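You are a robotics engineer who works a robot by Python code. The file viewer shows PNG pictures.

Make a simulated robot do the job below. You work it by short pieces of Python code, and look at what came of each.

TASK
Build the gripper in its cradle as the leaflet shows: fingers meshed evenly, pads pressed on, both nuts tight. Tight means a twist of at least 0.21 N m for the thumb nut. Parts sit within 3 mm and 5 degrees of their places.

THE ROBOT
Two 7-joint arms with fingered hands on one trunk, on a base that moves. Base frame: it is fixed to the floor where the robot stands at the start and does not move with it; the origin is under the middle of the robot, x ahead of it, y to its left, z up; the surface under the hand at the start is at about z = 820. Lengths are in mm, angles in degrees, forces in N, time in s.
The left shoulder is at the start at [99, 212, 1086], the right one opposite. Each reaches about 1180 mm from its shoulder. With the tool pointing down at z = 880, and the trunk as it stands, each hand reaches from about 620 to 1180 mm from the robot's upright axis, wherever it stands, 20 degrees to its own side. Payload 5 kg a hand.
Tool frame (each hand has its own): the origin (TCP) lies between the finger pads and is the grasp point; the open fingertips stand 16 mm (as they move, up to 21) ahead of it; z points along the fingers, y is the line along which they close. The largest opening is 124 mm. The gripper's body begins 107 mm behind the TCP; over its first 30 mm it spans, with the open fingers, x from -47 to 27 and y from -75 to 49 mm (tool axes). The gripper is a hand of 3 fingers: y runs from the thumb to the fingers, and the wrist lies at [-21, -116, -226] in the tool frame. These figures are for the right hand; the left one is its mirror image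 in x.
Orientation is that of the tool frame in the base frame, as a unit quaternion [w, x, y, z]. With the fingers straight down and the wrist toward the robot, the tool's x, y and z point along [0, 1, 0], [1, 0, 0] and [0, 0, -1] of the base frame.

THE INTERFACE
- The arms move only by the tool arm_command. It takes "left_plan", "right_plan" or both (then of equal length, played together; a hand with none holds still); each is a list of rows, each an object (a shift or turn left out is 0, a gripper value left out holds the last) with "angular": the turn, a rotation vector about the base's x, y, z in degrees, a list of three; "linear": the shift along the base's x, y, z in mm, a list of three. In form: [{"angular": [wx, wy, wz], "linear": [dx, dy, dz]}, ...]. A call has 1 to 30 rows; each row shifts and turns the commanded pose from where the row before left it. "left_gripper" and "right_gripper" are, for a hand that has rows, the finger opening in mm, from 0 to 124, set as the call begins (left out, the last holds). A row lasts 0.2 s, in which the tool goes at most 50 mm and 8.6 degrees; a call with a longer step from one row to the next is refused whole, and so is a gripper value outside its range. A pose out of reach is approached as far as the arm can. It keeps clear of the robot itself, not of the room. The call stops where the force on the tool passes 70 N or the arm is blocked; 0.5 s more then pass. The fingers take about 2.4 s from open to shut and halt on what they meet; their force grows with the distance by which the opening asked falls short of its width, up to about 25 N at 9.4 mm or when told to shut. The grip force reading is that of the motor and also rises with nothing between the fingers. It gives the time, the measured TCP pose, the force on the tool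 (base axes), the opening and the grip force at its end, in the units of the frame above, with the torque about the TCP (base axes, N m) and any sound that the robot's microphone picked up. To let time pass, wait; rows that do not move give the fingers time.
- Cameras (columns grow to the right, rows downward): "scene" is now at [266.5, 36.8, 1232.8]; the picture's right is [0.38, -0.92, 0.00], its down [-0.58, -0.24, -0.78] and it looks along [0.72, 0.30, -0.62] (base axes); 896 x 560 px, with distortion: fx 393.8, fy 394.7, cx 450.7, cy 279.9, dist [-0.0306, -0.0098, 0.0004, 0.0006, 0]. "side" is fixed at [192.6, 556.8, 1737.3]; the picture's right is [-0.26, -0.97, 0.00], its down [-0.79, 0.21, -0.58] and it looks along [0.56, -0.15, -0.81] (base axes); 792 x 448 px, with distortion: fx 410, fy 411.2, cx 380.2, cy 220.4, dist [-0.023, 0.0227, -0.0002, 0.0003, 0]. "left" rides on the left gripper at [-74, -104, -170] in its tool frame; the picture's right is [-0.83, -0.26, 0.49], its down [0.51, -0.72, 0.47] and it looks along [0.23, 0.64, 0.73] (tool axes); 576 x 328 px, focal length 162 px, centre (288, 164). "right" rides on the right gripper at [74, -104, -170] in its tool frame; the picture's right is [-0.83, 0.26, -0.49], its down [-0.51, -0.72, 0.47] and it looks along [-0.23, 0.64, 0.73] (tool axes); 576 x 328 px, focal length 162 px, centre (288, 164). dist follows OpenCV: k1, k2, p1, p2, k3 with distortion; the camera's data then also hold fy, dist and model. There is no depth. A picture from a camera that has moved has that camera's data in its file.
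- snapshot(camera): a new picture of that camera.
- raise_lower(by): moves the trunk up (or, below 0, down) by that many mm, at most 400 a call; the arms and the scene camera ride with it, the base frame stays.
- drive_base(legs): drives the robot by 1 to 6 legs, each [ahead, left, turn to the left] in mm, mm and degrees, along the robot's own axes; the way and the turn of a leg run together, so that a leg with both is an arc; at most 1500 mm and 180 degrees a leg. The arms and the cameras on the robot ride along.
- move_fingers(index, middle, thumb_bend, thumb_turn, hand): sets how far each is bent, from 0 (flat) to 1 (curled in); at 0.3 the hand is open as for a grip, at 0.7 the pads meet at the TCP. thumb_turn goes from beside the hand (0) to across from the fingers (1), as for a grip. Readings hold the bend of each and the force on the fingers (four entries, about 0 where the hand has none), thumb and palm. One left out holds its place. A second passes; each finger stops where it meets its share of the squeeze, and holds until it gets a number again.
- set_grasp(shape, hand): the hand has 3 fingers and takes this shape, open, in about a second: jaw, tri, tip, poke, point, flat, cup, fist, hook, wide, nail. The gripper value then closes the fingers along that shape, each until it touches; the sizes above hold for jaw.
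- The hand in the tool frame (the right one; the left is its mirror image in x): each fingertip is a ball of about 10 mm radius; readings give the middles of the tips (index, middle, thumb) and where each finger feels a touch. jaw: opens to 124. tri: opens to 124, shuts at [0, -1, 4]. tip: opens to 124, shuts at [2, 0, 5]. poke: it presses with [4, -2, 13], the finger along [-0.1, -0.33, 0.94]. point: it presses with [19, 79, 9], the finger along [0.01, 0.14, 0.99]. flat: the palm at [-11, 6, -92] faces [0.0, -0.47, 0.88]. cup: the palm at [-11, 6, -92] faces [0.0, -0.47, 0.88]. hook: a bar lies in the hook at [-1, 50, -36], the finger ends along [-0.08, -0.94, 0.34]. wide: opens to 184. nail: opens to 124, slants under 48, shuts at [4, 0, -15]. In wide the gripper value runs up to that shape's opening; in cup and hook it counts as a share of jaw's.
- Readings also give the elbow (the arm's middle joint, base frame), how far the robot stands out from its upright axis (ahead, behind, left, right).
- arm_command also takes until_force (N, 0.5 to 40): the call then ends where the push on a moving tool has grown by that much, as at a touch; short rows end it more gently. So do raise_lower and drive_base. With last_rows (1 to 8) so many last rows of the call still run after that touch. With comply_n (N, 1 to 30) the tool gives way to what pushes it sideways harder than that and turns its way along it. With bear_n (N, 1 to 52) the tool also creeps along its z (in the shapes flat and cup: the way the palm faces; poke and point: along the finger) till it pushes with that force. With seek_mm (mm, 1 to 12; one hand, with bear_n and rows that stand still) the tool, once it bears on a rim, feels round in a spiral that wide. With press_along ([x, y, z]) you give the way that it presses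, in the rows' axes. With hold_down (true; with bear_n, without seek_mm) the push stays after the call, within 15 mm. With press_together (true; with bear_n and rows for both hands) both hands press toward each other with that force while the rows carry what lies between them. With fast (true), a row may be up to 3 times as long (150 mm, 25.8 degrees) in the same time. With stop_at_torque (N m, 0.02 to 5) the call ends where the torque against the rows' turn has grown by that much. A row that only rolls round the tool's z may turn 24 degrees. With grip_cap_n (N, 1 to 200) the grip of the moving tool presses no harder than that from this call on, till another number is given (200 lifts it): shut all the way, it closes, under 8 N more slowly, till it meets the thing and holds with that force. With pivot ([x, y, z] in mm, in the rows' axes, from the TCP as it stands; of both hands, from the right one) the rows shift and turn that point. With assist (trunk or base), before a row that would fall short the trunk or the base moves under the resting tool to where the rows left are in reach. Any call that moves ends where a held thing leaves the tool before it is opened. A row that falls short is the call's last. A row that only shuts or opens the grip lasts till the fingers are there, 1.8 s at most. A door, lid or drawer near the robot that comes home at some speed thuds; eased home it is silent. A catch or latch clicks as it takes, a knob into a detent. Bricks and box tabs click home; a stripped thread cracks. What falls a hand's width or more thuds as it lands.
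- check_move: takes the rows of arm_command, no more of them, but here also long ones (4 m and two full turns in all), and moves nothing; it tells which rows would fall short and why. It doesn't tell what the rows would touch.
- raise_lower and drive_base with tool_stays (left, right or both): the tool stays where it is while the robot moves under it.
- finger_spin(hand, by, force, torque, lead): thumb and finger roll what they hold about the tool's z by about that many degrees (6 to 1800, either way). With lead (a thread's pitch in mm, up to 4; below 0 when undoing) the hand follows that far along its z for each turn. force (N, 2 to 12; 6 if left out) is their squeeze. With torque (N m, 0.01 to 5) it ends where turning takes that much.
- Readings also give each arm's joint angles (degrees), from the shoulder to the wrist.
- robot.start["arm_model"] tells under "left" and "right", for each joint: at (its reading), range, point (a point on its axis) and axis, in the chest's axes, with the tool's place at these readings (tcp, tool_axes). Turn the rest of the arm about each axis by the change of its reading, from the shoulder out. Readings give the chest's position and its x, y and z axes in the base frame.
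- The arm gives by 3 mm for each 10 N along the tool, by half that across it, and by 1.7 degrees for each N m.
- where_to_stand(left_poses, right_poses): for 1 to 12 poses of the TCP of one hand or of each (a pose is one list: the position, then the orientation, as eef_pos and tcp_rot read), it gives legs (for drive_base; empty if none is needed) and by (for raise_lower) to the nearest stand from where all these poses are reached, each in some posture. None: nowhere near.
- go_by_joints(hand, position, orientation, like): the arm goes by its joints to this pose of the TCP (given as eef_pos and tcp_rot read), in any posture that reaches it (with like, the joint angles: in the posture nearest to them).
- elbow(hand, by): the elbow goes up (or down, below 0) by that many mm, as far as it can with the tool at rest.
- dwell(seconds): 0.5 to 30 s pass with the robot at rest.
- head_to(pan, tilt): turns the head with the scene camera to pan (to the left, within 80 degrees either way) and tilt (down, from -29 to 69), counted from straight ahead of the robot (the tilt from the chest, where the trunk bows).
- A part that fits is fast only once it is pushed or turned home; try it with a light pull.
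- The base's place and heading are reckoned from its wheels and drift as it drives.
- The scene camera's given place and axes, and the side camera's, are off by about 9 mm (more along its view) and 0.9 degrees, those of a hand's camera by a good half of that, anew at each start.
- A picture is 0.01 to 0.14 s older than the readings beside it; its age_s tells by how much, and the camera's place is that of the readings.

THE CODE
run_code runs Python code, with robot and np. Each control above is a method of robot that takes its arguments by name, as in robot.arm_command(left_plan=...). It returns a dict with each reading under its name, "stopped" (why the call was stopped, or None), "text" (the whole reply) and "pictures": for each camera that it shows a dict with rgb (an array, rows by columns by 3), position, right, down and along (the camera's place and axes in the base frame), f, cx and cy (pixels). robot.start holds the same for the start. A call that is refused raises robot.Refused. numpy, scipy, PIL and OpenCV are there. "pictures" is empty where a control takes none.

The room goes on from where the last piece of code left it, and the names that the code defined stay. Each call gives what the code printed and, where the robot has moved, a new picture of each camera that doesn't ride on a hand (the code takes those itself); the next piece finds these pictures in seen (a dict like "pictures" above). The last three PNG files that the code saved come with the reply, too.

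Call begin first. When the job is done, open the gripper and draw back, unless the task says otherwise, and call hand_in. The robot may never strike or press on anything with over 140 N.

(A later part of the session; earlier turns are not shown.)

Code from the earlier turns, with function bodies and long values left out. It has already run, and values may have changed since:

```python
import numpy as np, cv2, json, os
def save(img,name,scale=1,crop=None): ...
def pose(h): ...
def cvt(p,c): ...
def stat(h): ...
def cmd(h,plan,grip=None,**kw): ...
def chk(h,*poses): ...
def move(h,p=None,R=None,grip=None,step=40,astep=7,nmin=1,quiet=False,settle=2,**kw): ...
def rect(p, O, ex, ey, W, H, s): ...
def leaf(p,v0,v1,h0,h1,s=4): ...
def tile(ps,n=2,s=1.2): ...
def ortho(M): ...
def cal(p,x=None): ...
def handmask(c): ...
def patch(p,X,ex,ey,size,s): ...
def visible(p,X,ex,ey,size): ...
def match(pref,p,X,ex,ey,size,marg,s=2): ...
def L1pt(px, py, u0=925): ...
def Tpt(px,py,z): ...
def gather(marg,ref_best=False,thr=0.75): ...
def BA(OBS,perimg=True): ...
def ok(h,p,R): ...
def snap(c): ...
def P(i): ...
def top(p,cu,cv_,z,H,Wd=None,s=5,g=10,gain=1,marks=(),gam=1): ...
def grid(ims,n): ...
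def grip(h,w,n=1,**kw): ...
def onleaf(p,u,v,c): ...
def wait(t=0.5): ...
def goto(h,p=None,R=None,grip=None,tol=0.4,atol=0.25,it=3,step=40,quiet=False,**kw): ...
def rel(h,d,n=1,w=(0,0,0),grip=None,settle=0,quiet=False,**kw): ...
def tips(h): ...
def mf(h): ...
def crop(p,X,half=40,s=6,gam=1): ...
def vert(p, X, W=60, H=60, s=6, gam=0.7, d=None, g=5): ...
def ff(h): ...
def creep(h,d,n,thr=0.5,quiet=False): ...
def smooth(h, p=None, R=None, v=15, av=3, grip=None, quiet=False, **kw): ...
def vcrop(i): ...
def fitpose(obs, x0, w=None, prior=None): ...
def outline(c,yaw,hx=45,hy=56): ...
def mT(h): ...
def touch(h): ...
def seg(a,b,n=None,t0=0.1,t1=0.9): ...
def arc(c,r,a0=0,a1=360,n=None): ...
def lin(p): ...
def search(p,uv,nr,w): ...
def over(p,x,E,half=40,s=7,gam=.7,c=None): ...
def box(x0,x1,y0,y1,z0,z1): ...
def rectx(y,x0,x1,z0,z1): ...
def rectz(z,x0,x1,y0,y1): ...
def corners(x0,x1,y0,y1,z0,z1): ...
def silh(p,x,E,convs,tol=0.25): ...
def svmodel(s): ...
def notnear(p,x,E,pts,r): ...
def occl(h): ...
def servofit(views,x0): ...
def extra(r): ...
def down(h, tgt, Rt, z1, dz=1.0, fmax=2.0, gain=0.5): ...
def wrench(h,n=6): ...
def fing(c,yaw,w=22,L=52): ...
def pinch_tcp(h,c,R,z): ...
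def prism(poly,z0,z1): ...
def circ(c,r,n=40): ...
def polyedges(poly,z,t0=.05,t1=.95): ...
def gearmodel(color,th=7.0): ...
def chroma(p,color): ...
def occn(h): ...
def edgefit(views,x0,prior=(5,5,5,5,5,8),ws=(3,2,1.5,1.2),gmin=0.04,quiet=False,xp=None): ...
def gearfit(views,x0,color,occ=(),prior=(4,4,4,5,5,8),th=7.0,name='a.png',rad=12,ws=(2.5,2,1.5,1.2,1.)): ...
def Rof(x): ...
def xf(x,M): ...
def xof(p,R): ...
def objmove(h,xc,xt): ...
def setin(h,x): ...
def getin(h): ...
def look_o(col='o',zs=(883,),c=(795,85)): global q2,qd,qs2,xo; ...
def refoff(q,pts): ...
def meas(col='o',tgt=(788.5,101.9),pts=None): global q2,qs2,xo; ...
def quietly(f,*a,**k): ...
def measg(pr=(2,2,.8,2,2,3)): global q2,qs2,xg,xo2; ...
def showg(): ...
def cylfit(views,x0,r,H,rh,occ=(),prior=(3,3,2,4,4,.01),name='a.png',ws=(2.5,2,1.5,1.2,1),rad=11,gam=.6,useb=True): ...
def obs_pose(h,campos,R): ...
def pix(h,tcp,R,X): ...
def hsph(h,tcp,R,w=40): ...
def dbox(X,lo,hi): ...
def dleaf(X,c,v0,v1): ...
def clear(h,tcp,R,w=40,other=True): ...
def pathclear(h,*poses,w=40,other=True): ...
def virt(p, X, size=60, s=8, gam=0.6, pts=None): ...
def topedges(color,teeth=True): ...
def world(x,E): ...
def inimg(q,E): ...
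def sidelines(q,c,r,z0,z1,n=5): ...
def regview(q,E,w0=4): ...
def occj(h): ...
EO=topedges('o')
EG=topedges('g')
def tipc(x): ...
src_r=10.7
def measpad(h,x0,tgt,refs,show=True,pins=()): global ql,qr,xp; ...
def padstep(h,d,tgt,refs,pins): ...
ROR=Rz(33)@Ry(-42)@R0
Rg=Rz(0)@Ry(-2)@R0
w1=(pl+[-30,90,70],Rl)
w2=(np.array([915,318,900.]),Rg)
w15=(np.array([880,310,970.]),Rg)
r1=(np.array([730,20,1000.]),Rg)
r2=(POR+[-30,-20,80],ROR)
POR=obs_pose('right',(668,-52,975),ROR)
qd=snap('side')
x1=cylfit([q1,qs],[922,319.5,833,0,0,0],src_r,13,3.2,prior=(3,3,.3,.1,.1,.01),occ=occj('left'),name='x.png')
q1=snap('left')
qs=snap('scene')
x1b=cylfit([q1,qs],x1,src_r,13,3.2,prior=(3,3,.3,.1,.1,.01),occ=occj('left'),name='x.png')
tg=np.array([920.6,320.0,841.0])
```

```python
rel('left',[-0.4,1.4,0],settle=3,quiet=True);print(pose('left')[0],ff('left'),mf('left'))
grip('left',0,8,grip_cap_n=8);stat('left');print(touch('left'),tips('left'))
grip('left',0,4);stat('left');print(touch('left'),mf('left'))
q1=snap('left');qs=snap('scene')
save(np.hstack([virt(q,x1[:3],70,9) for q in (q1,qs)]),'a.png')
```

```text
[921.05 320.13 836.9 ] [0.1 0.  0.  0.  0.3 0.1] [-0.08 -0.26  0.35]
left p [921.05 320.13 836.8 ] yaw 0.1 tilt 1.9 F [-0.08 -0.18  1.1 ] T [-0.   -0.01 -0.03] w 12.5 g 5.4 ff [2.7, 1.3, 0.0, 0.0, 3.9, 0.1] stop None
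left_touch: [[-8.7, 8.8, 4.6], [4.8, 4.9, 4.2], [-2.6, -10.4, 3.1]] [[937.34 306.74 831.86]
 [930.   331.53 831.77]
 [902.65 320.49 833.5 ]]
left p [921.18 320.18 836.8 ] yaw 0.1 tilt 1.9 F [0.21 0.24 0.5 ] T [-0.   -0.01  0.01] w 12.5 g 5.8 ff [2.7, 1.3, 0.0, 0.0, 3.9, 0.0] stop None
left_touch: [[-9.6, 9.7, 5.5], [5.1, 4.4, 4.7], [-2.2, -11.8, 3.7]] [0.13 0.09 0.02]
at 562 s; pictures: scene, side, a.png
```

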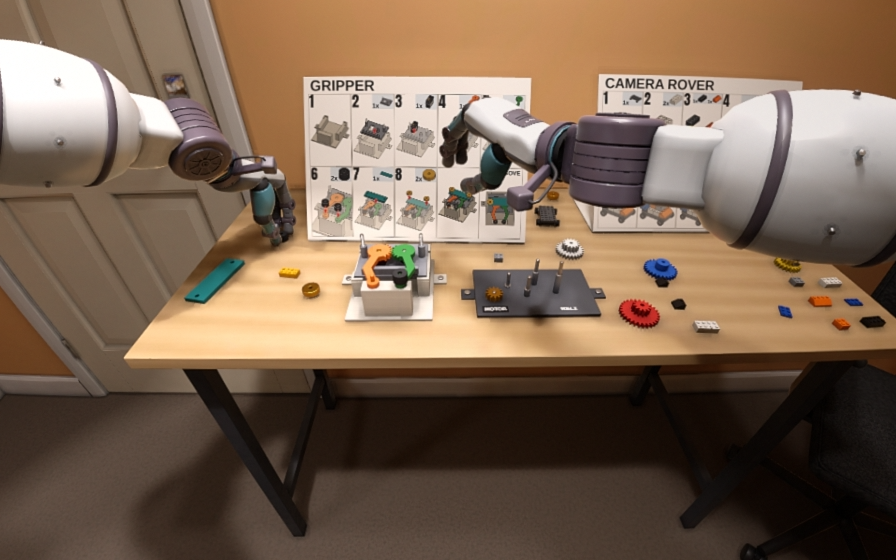

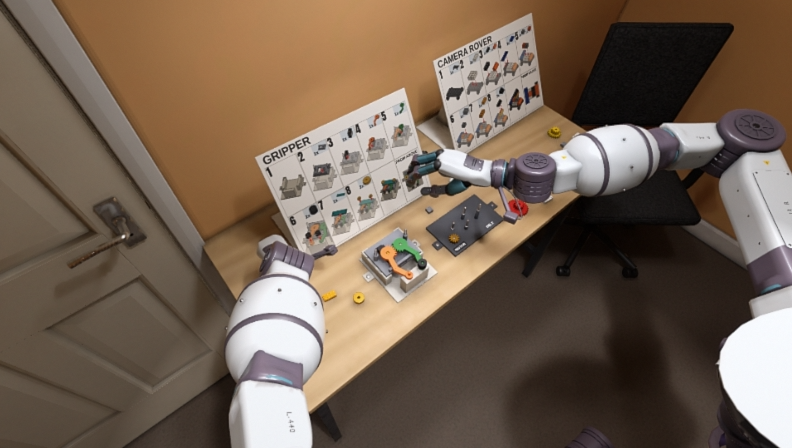

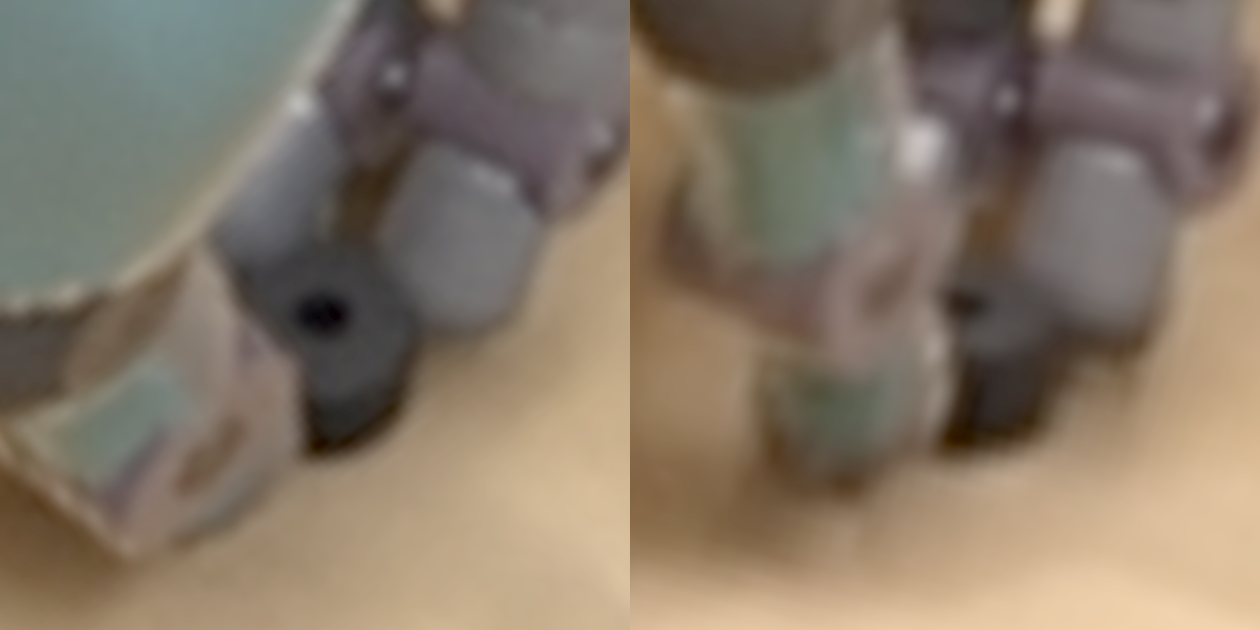

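```python
smooth('left',pose('left')[0]+[0,0,12],v=3);print(touch('left'))
smooth('left',pose('left')[0]+[-20,0,50],v=8);print(touch('left'))
smooth('right',POR+[0,0,25],ROR,v=12);goto('right',POR,ROR,it=2)
qr=snap('right');qs=snap('scene');ql=snap('left')
xo=gearfit([qr,qs],[789.,102.9,884,0,0,181.2],'o',occ=[],prior=(2,2,1,1,1,3),name='x.png');print(xo,tipc(xo))
save(np.hstack([virt(qr,[710,85,890],90,7,gam=.55),virt(ql,pose('left')[0],70,9)]),'a.png');save(qr['rgb'],'b.png',2)
```

```text
left p [920.21 321.23 849.2 ] yaw 0.1 tilt 1.9 F [-0.91  0.16  0.  ] T [-0.01 -0.02  0.01] w 12.5 g 5.8 ff [2.7, 1.4, 0.0, 0.1, 3.8, 0.1] stop None
left_touch: [[-8.6, 9.3, 4.7], [4.5, 5.2, 5.1], [-2.7, -11.8, 2.7]]
left p [900.71 321.23 900.8 ] yaw 0.1 tilt 1.9 F [-0.05  0.13  0.6 ] T [-0.   -0.01  0.01] w 11.6 g 6.0 ff [3.4, 1.4, 0.0, 0.1, 4.5, 0.1] stop None
left_touch: [[-9.7, 8.3, 4.9], [5.3, 5.3, 4.8], [-1.7, -10.9, 3.4]]
right p [868.67  -9.99 944.  ] yaw 32.8 tilt 42.1 F [-0.37  0.15  0.6 ] T [ 0.02 -0.01  0.  ] w 25.0 g 0.0 ff [0.0, 0.1, 0.1, 0.0, 0.0, 0.0] stop None
right p [866.93 -10.25 917.7 ] yaw 33.1 tilt 41.9 F [-0.21 -0.24  0.  ] T [0.02 0.   0.02] w 25.0 g 0.0 ff [0.0, 0.1, 0.1, 0.1, 0.0, 0.0] stop None
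x [789.33 103.92 884.91   0.19   0.14 182.03] sd [0.22 0.36 0.29 0.32 0.17 0.26] medres px 0.22 off [-0.09 -0.22  0.27  0.15]
[789.33 103.92 884.91   0.19   0.14 182.03] [710.58 101.12 885.1 ]
at 572 s; pictures: scene, side, x.png, a.png, b.png
```

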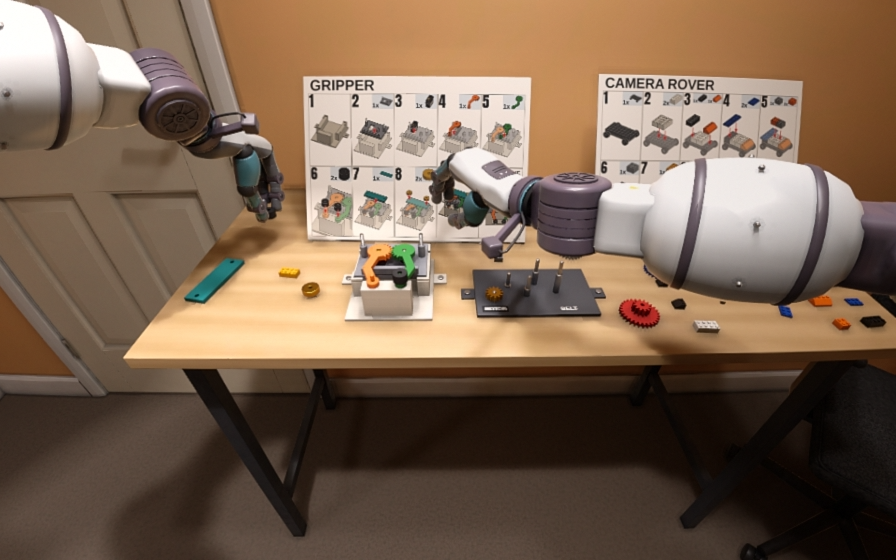

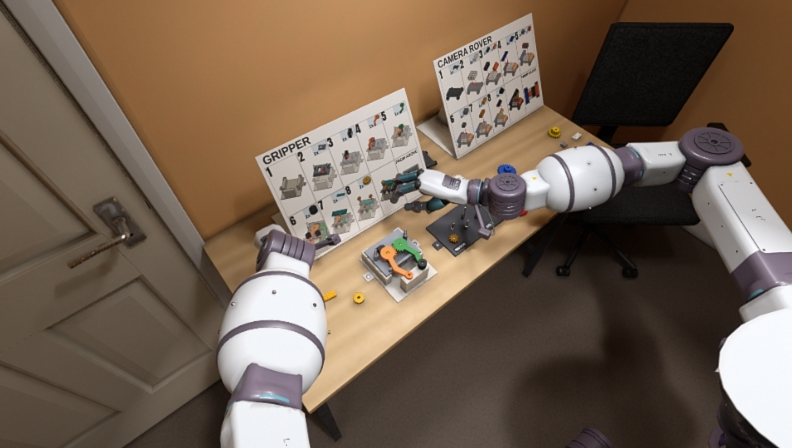

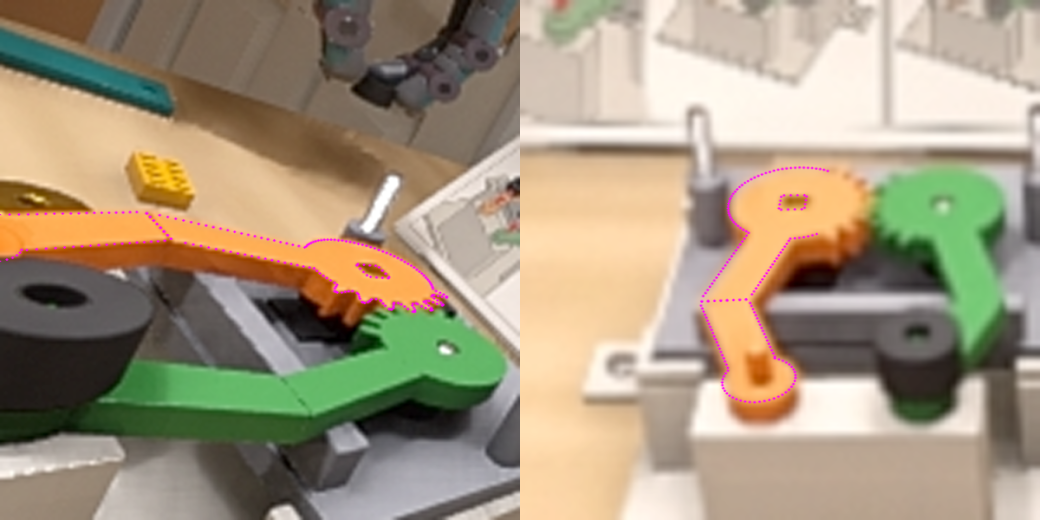

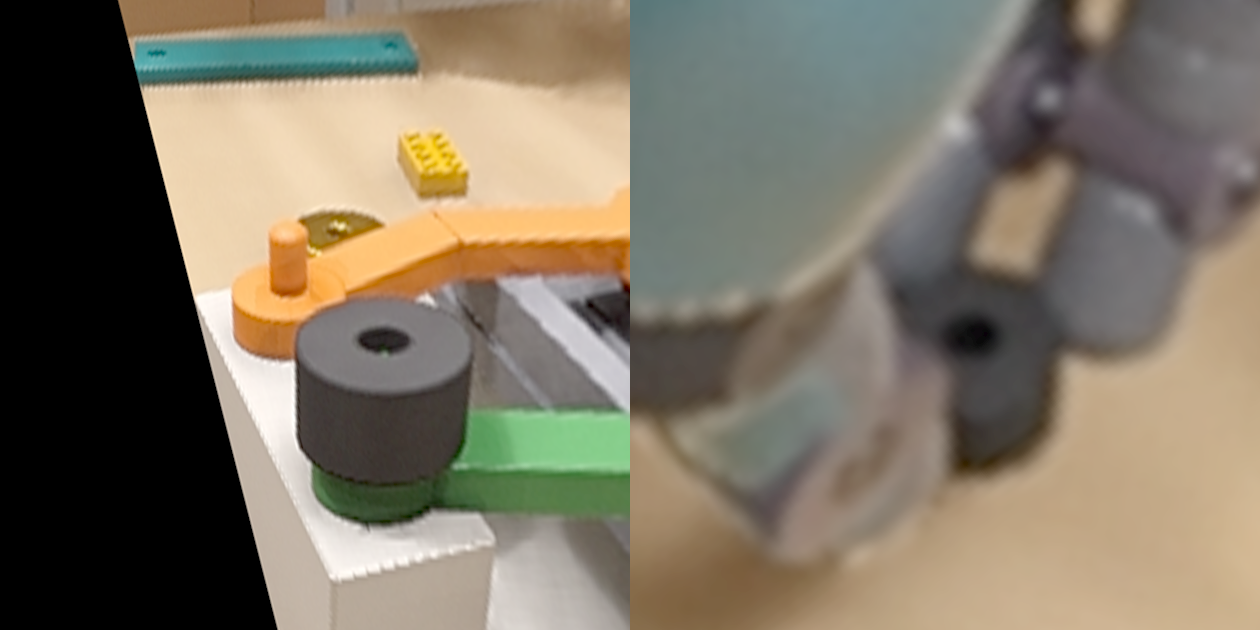

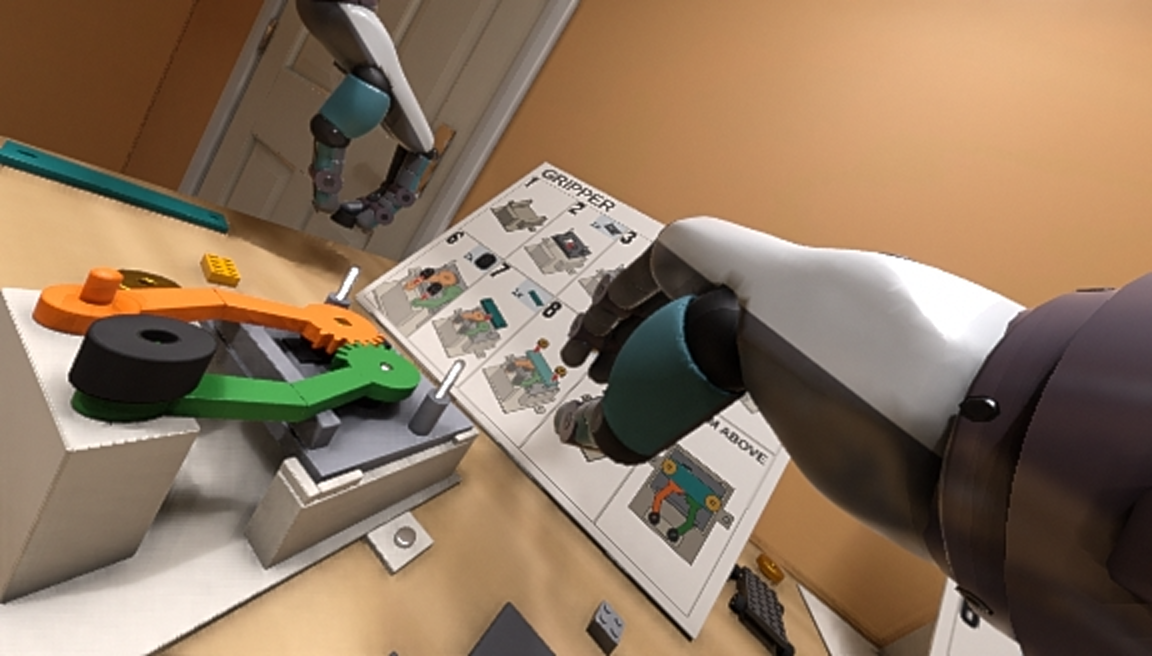

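```python
a1=(np.array([850,290,960.]),Rg);a2=(np.array([712,150,950.]),Rg);a3=(np.array([710.5,103,935.]),Rg)
print(pathclear('left',a1,a2,a3,w=12));chk('left',a1,a2,a3)
```

```text
{'table': (62, 0), 'cradle': (7, 0), 'leaf1': (42, 6), 'leaf2': (443, 6), 'wall': (184, 8), 'other': (98, 8)}
7
every row is in reach
left fingertips at the last pose, as now bent (base frame): [[635.0, 363.0, 931.0], [621.0, 384.0, 930.0], [598.0, 363.0, 930.0]]
at 572 s; pictures: scene, side
```

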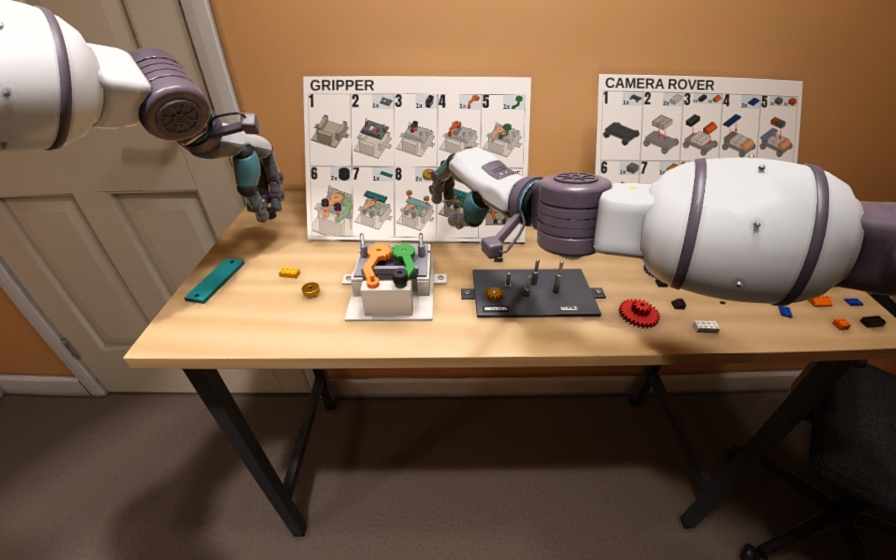

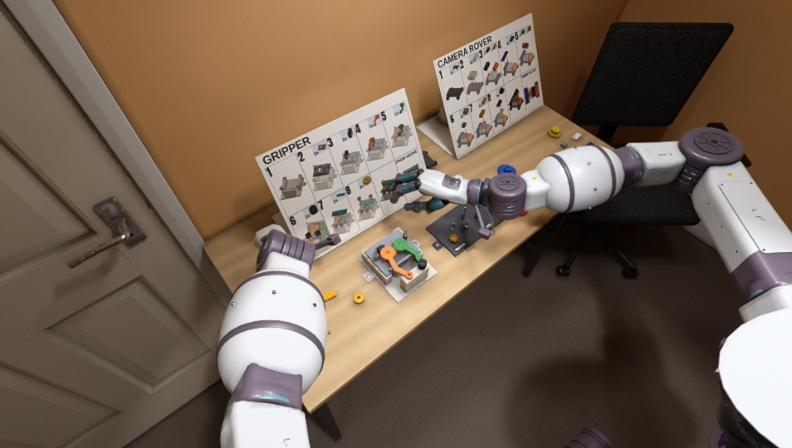

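```python
smooth('left',*a1,v=10);smooth('left',*a2,v=12);smooth('left',*a3,v=8);print(touch('left'))
qr=snap('right');ql=snap('left')
p=pose('left')[0]
xp=cylfit([qr,ql],[p[0],p[1]-1,p[2]-4,0,0,0],src_r,13,3.2,occ=occj('left'),prior=(3,3,2,10,10,.01),ws=(5,4,3,2,1.5,1.2),rad=10.5,name='x.png');print(xp)
save(np.hstack([virt(qr,[710,100,912],80,9,gam=.55),virt(ql,[710,100,912],80,9)]),'a.png')
```

```text
left p [848.82 291.81 958.7 ] yaw 0.1 tilt 2.0 F [-0.24  0.21 -0.6 ] T [-0.02 -0.03 -0.01] w 9.6 g 5.4 ff [3.8, 1.0, 0.0, 0.1, 4.5, 0.0] stop None
left p [713.26 148.29 949.8 ] yaw -0.1 tilt 2.3 F [ 0.19 -0.84 -0.6 ] T [-0.02 -0.02  0.  ] w 10.9 g 5.7 ff [3.7, 1.5, 0.0, 0.1, 4.6, 0.0] stop None
left p [710.41 103.98 936.8 ] yaw -0.1 tilt 2.3 F [ 0.38  0.38 -0.7 ] T [0.02 0.01 0.03] w 10.9 g 5.7 ff [3.8, 1.1, 0.0, 0.1, 4.3, 0.1] stop None
left_touch: [[-8.3, 9.2, 5.2], [4.3, 5.3, 5.4], [-1.8, -10.7, 3.9]]
x [710.56 100.63 933.44   1.     1.04   0.  ] sd [0.27 0.53 0.33 1.72 1.22 0.01] medres px 0.18 off [-0.02  0.04 -0.11 -0.16]
[710.56 100.63 933.44   1.     1.04   0.  ]
at 582 s; pictures: scene, side, x.png, a.png
```

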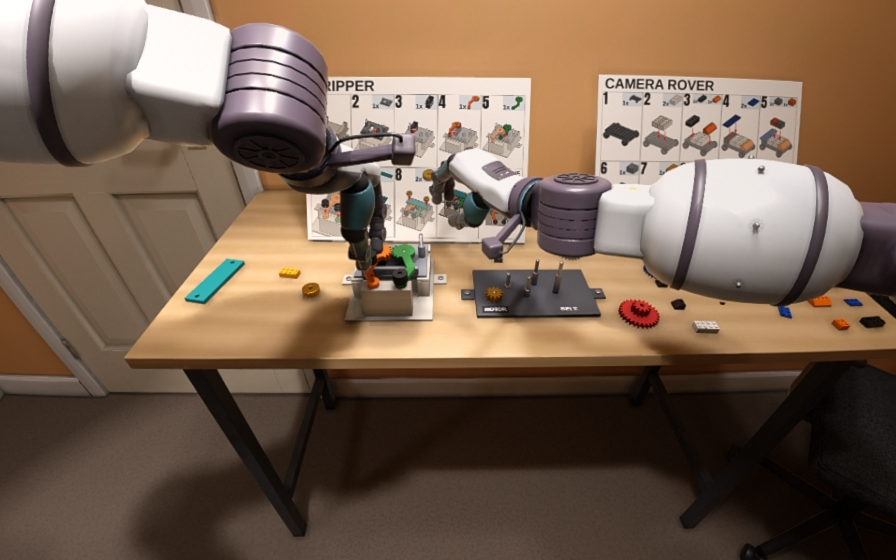

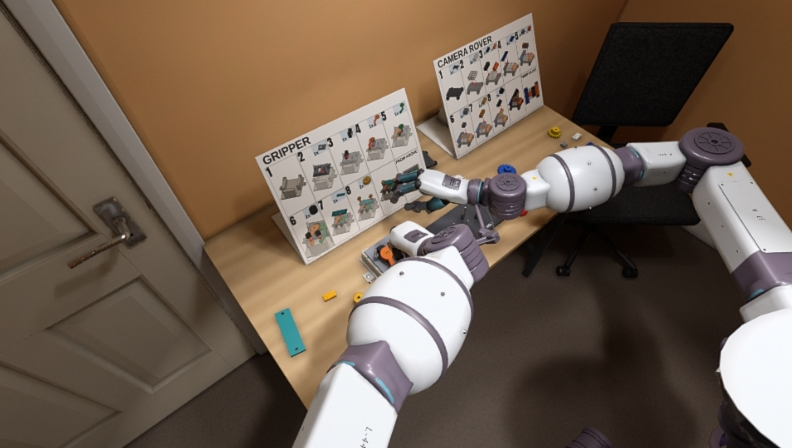

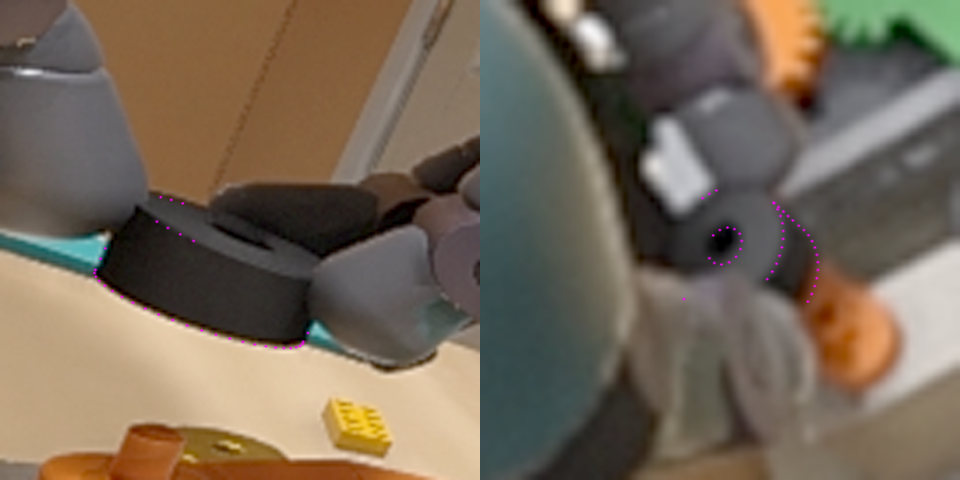

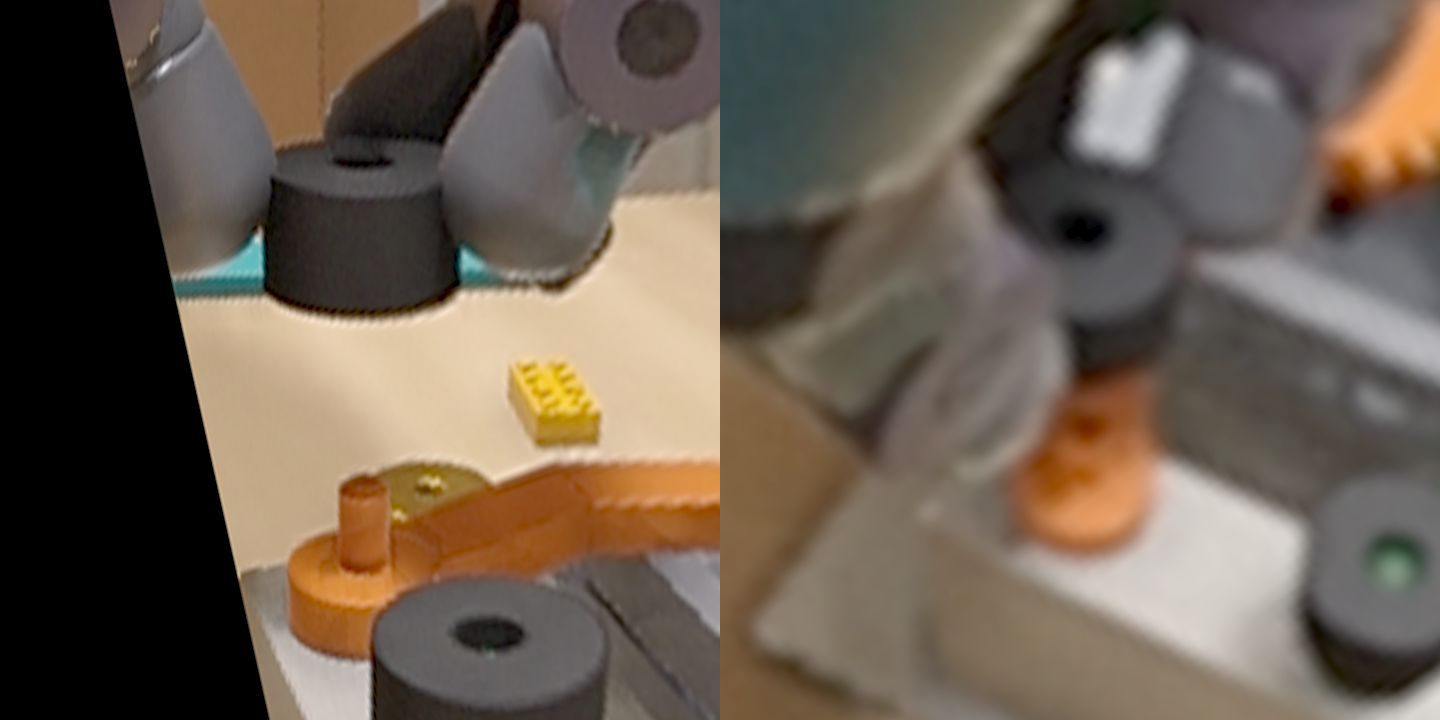

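```python
oc=occj('left')+[xp[:3]-[0,0,6]]
XO2=gearfit([qr,ql],[789.,102.9,884,0,0,181.4],'o',occ=oc+[np.array([710.5,61.5,890])],prior=(2,2,1,.5,.5,3),name='b.png');print(XO2,tipc(XO2))
XG2=gearfit([qr,ql],[789.,62.3,884,0,0,180.4],'g',occ=oc+[np.array([710.5,61.5,890])],prior=(2,2,1,.5,.5,3),name='a.png');print(XG2,tipc(XG2))
XPG=cylfit([qr,ql],[711,61.6,897,0,0,0],src_r,13,3.2,prior=(3,3,2,1,1,.01),name='x.png');print(XPG)
```

```text
x [789.39 104.33 884.89   0.14   0.37 182.55] sd [0.22 0.43 0.32 0.28 0.21 0.38] medres px 0.18 off [-0.16 -0.06  0.01 -0.32]
[789.39 104.33 884.89   0.14   0.37 182.55] [710.67 100.83 885.39]
x [789.16  63.22 885.42   0.48   0.28 182.1 ] sd [0.39 0.38 0.37 0.33 0.22 0.26] medres px 0.19 off [-0.08 -0.09  0.02 -0.19]
[789.16  63.22 885.42   0.48   0.28 182.1 ] [710.42  60.34 885.77]
x [710.61  59.85 900.48   0.19  -0.05   0.  ] sd [0.16 0.38 0.3  0.62 0.5  0.01] medres px 0.22 off [ 0.01  0.03 -0.2  -0.21]
[710.61  59.85 900.48   0.19  -0.05   0.  ]
at 582 s; pictures: b.png, a.png, x.png
```

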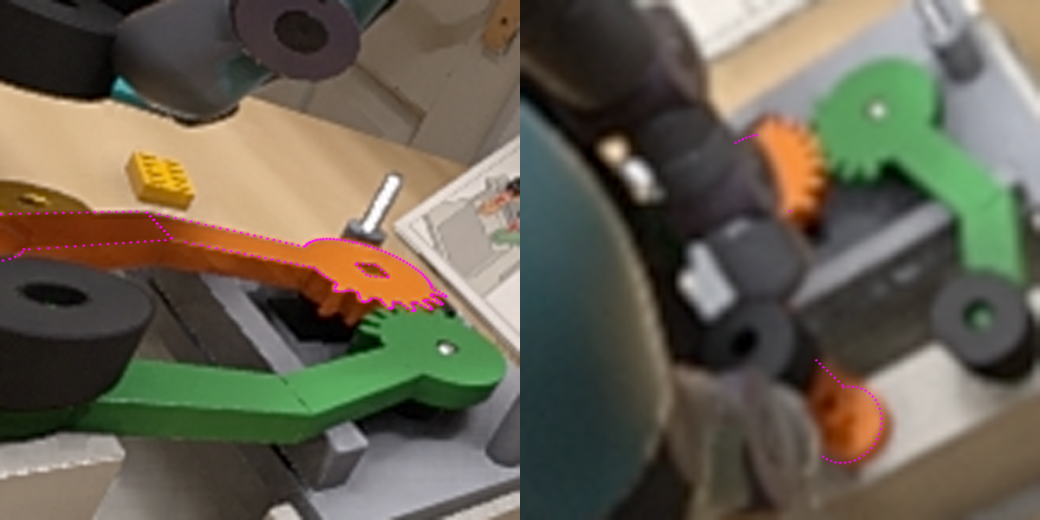

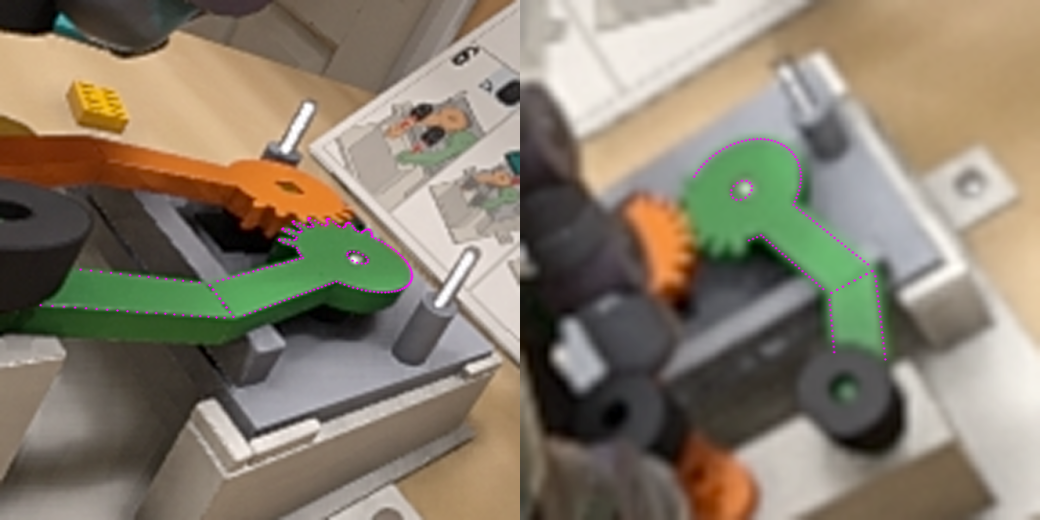

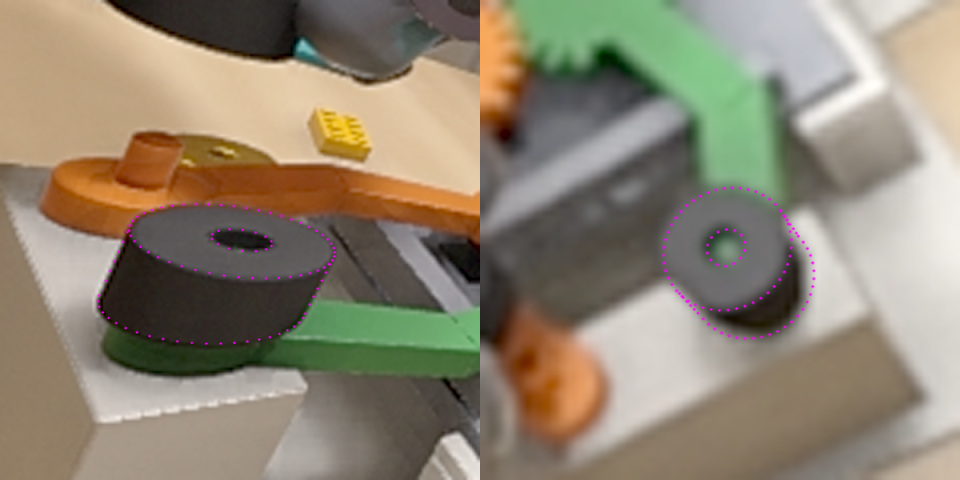

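```python
print(EO.shape,EG.shape)
TO=tipc(XO2)
wo=world(XO2,EO);wg=world(XG2,EG)
wg=wg[np.hypot(wg[:,0]-710.5,wg[:,1]-60)>22]
wo=wo[(np.hypot(wo[:,0]-710.5,wo[:,1]-100.8)>13)|(wo[:,0]<712)]
REFS2=[wo,wg,world(XPG,arc((0,0,0),src_r,n=36))]
wait(.5)
e=measpad('left',xp,TO,REFS2,pins=[TO])
for dz in (-10,-8,-4):
    e=padstep('left',[np.clip(-e[0]*.7,-1.5,1.5),np.clip(-e[1]*.7,-1.5,1.5),dz],TO,REFS2,[TO])
print(ql['reg'],qr['reg'])
```

```text
(247, 6) (247, 6)
pad [710.62 100.7  933.51   1.23   0.84] botz 920.5 ERR [-0.24  0.15] F [-0.27 -0.13 -0.03] tcp [710.41 103.98 936.9 ]
pad [711.17 100.61 923.23   1.25   0.91] botz 910.2 ERR [0.29 0.06] F [-0.01 -0.09 -0.01] tcp [711.35 103.37 925.6 ]
pad [711.05 100.79 915.75   1.16   0.79] botz 902.8 ERR [0.2  0.23] F [ 0.36 -0.1  -0.16] tcp [709.8  103.04 917.4 ]
pad [710.86 100.7  911.91   1.35   1.22] botz 898.9 ERR [-0.09  0.18] F [-0.28 -0.08  0.02] tcp [710.54 104.03 915.3 ]
[ 1.4  -0.51  0.37] [ 0.02  0.2  -0.1 ]
at 586 s; pictures: scene, side, x.png, a.png
```

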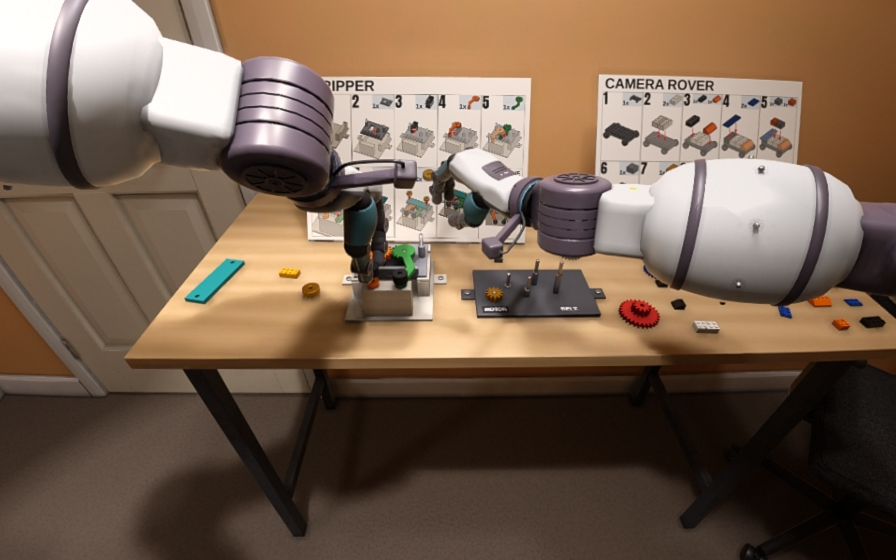

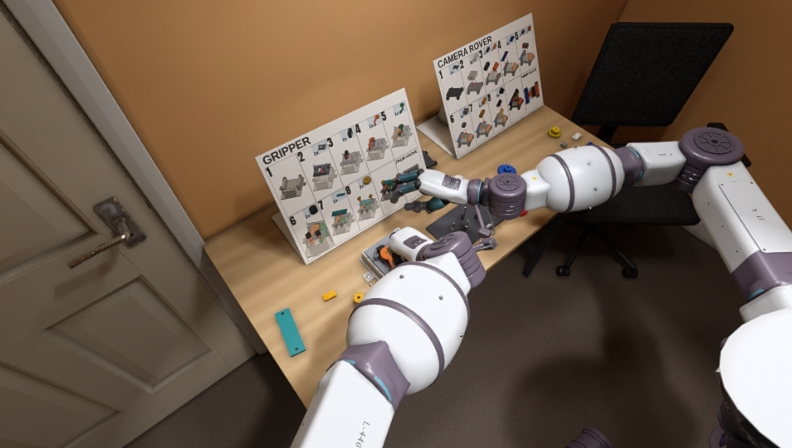

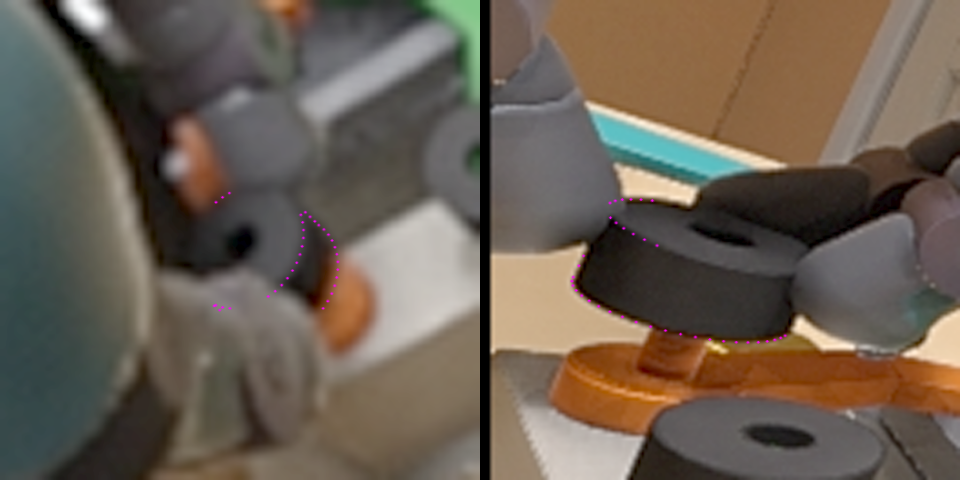

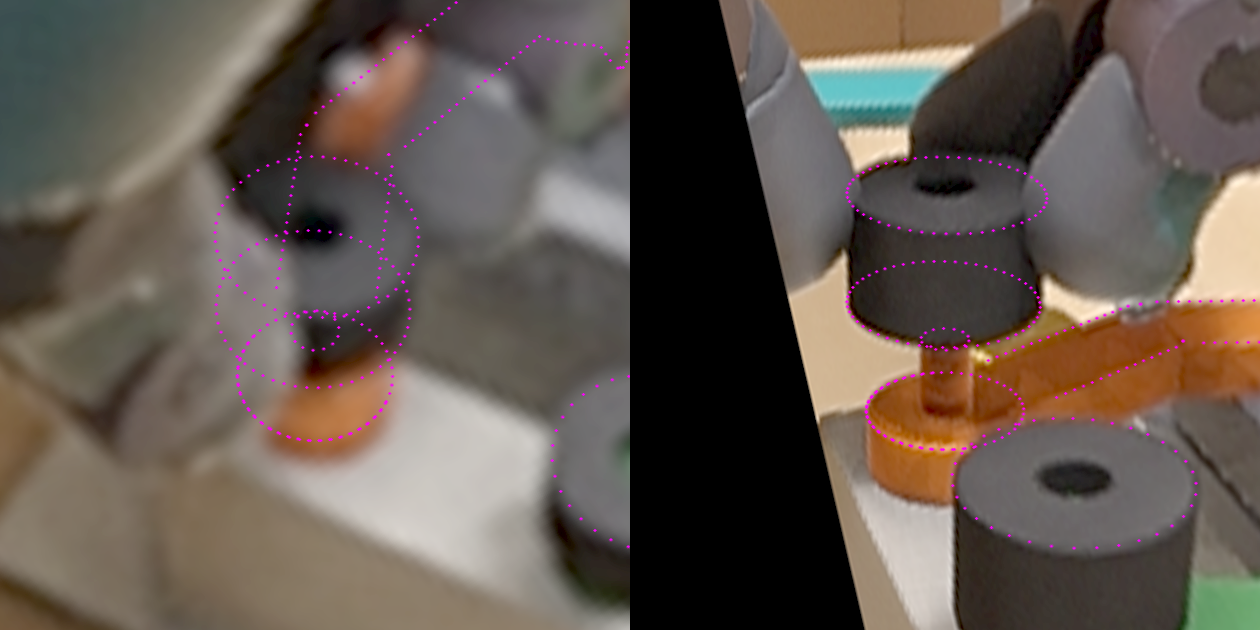

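```python
for i in range(9):
    e=padstep('left',[np.clip(-e[0]*.5,-.6,.6),np.clip(-e[1]*.5,-.6,.6),-1.5],TO,REFS2,[TO]);print('   ff',ff('left'))
    f=mf('left')
    if f[2]>1.5 or np.hypot(f[0],f[1])>3: break
```

```text
pad [710.8  100.87 909.74   1.03   1.38] botz 896.7 ERR [-0.18  0.28] F [-0.68  0.07 -0.1 ] tcp [711.23 103.85 911.9 ]
   ff [3.4 1.5 0.  0.1 3.9 0.1]
pad [710.74 100.85 908.8    0.78   1.19] botz 895.8 ERR [-0.2  0.2] F [-0.03  0.   -0.28] tcp [711.28 103.72 911.  ]
   ff [3.7 1.3 0.  0.  4.1 0. ]
pad [710.9  100.63 907.64   0.67   0.87] botz 894.6 ERR [ 0.03 -0.05] F [-0.22 -0.22 -0.38] tcp [711.19 103.76 909.7 ]
   ff [4.  1.1 0.  0.  4.5 0. ]
pad [710.74 100.52 905.62   0.84   0.61] botz 892.6 ERR [-0.07 -0.11] F [-0.31  0.01 -0.27] tcp [710.6  104.44 909.6 ]
   ff [4.1 1.2 0.  0.  4.5 0. ]
pad [710.92  99.69 904.3    0.59   0.74] botz 891.3 ERR [ 0.08 -1.  ] F [-0.06 -0.08 -0.24] tcp [710.67 102.78 907.  ]
   ff [3.9 1.2 0.1 0.  4.5 0. ]
pad [710.96 100.87 902.93   0.7    0.93] botz 889.9 ERR [0.08 0.2 ] F [ 0.04  0.09 -0.29] tcp [711.19 103.76 905.3 ]
   ff [4.1 1.  0.  0.  4.6 0. ]
pad [709.85  99.57 901.74   1.27   1.85] botz 888.7 ERR [-1.24 -0.97] F [ 0.37  0.34 -0.15] tcp [710.16 103.11 904.7 ]
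   ff [3.6 1.4 0.1 0.  4.  0. ]
pad [710.46 100.3  900.1    1.47   1.78] botz 887.1 ERR [-0.61 -0.19] F [ 0.02 -0.1  -0.29] tcp [711.78 103.62 902.4 ]
   ff [3.6 1.4 0.  0.1 4.2 0.1]
pad [710.41 100.15 899.56   1.21   1.  ] botz 886.6 ERR [-0.49 -0.4 ] F [-0.12  0.27  0.95] tcp [711.65 103.57 901.9 ]
   ff [4.1 1.3 0.  0.  4.8 0.1]
at 596 s; pictures: scene, side, x.png, a.png
```

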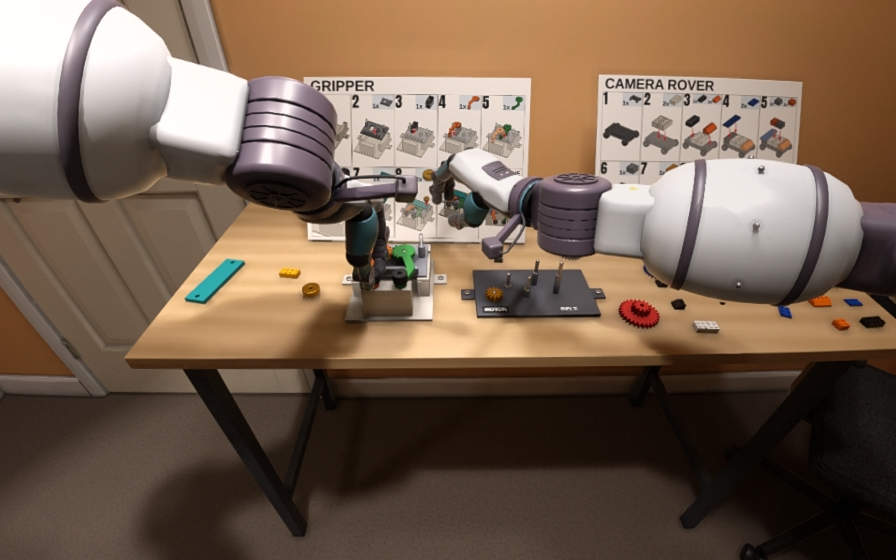

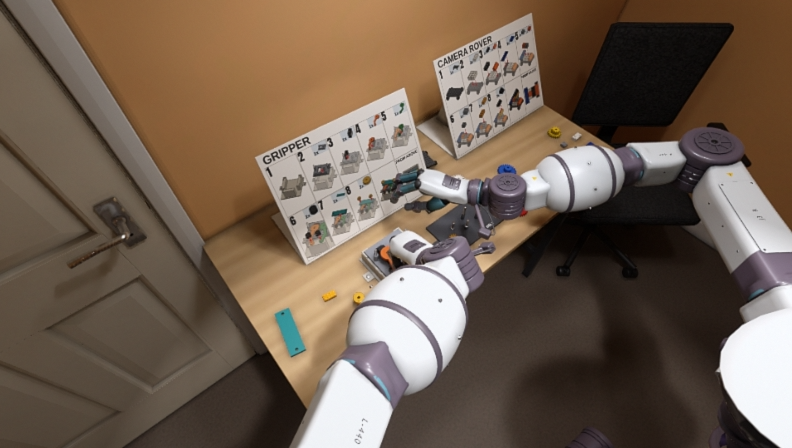

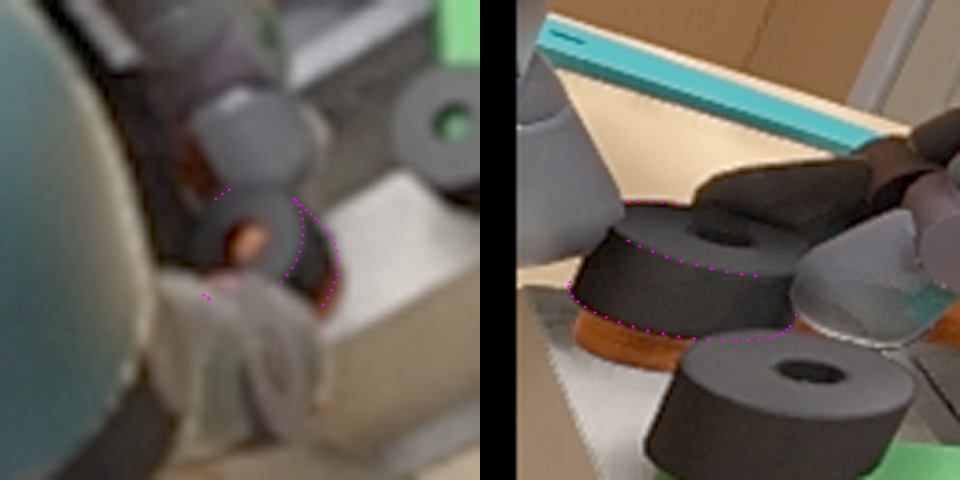

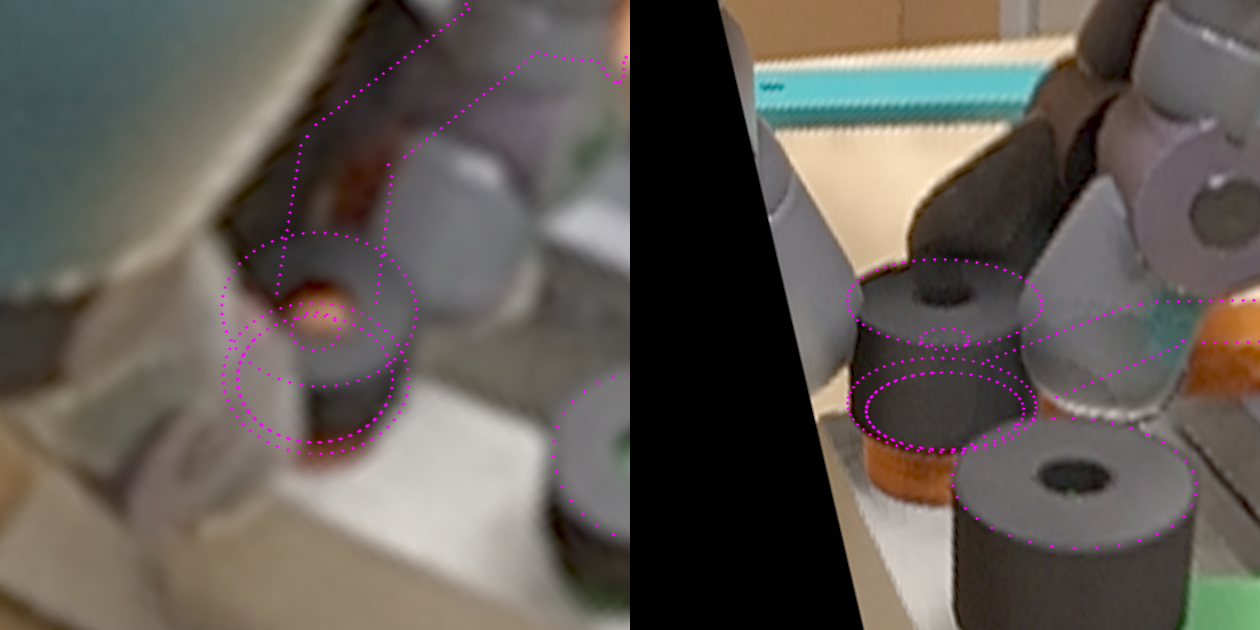

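```python
for i in range(7):
    e=padstep('left',[0,0,-1.0],TO,REFS2,[TO]);print('   ff',ff('left'),touch('left'))
    f=mf('left')
    if f[2]>5.5 or np.hypot(f[0],f[1])>4: break
```

```text
>> heard: snap
pad [710.45 100.   899.39   0.38   0.52] botz 886.4 ERR [-0.34 -0.74] F [-0.57  0.1   2.01] tcp [711.5  103.74 901.7 ]
   ff [4.1 1.7 0.1 0.  5.3 0. ] left_touch: [[-9.0, 9.4, 5.4], [4.9, 5.9, 5.2], [-2.0, -11.4, 4.1]]
pad [710.62 100.36 899.    -0.46   0.42] botz 886.0 ERR [-0.14 -0.57] F [-0.07  0.66  3.87] tcp [711.5  103.74 901.2 ]
   ff [5.2 2.1 0.1 0.1 6.9 0. ] left_touch: [[-8.9, 7.4, 3.8], [5.2, 5.1, 5.4], [-2.4, -10.7, 3.3]]
pad [710.63 100.34 898.77  -0.72   0.71] botz 885.8 ERR [-0.2  -0.65] F [-1.62  0.51  5.86] tcp [711.77 103.09 900.1 ]
   ff [5.1 2.3 0.1 0.  7.8 0. ] left_touch: [[-8.8, 8.3, 4.4], [4.4, 4.1, 3.4], [-2.3, -10.6, 3.7]]
at 600 s; pictures: scene, side, x.png, a.png
```

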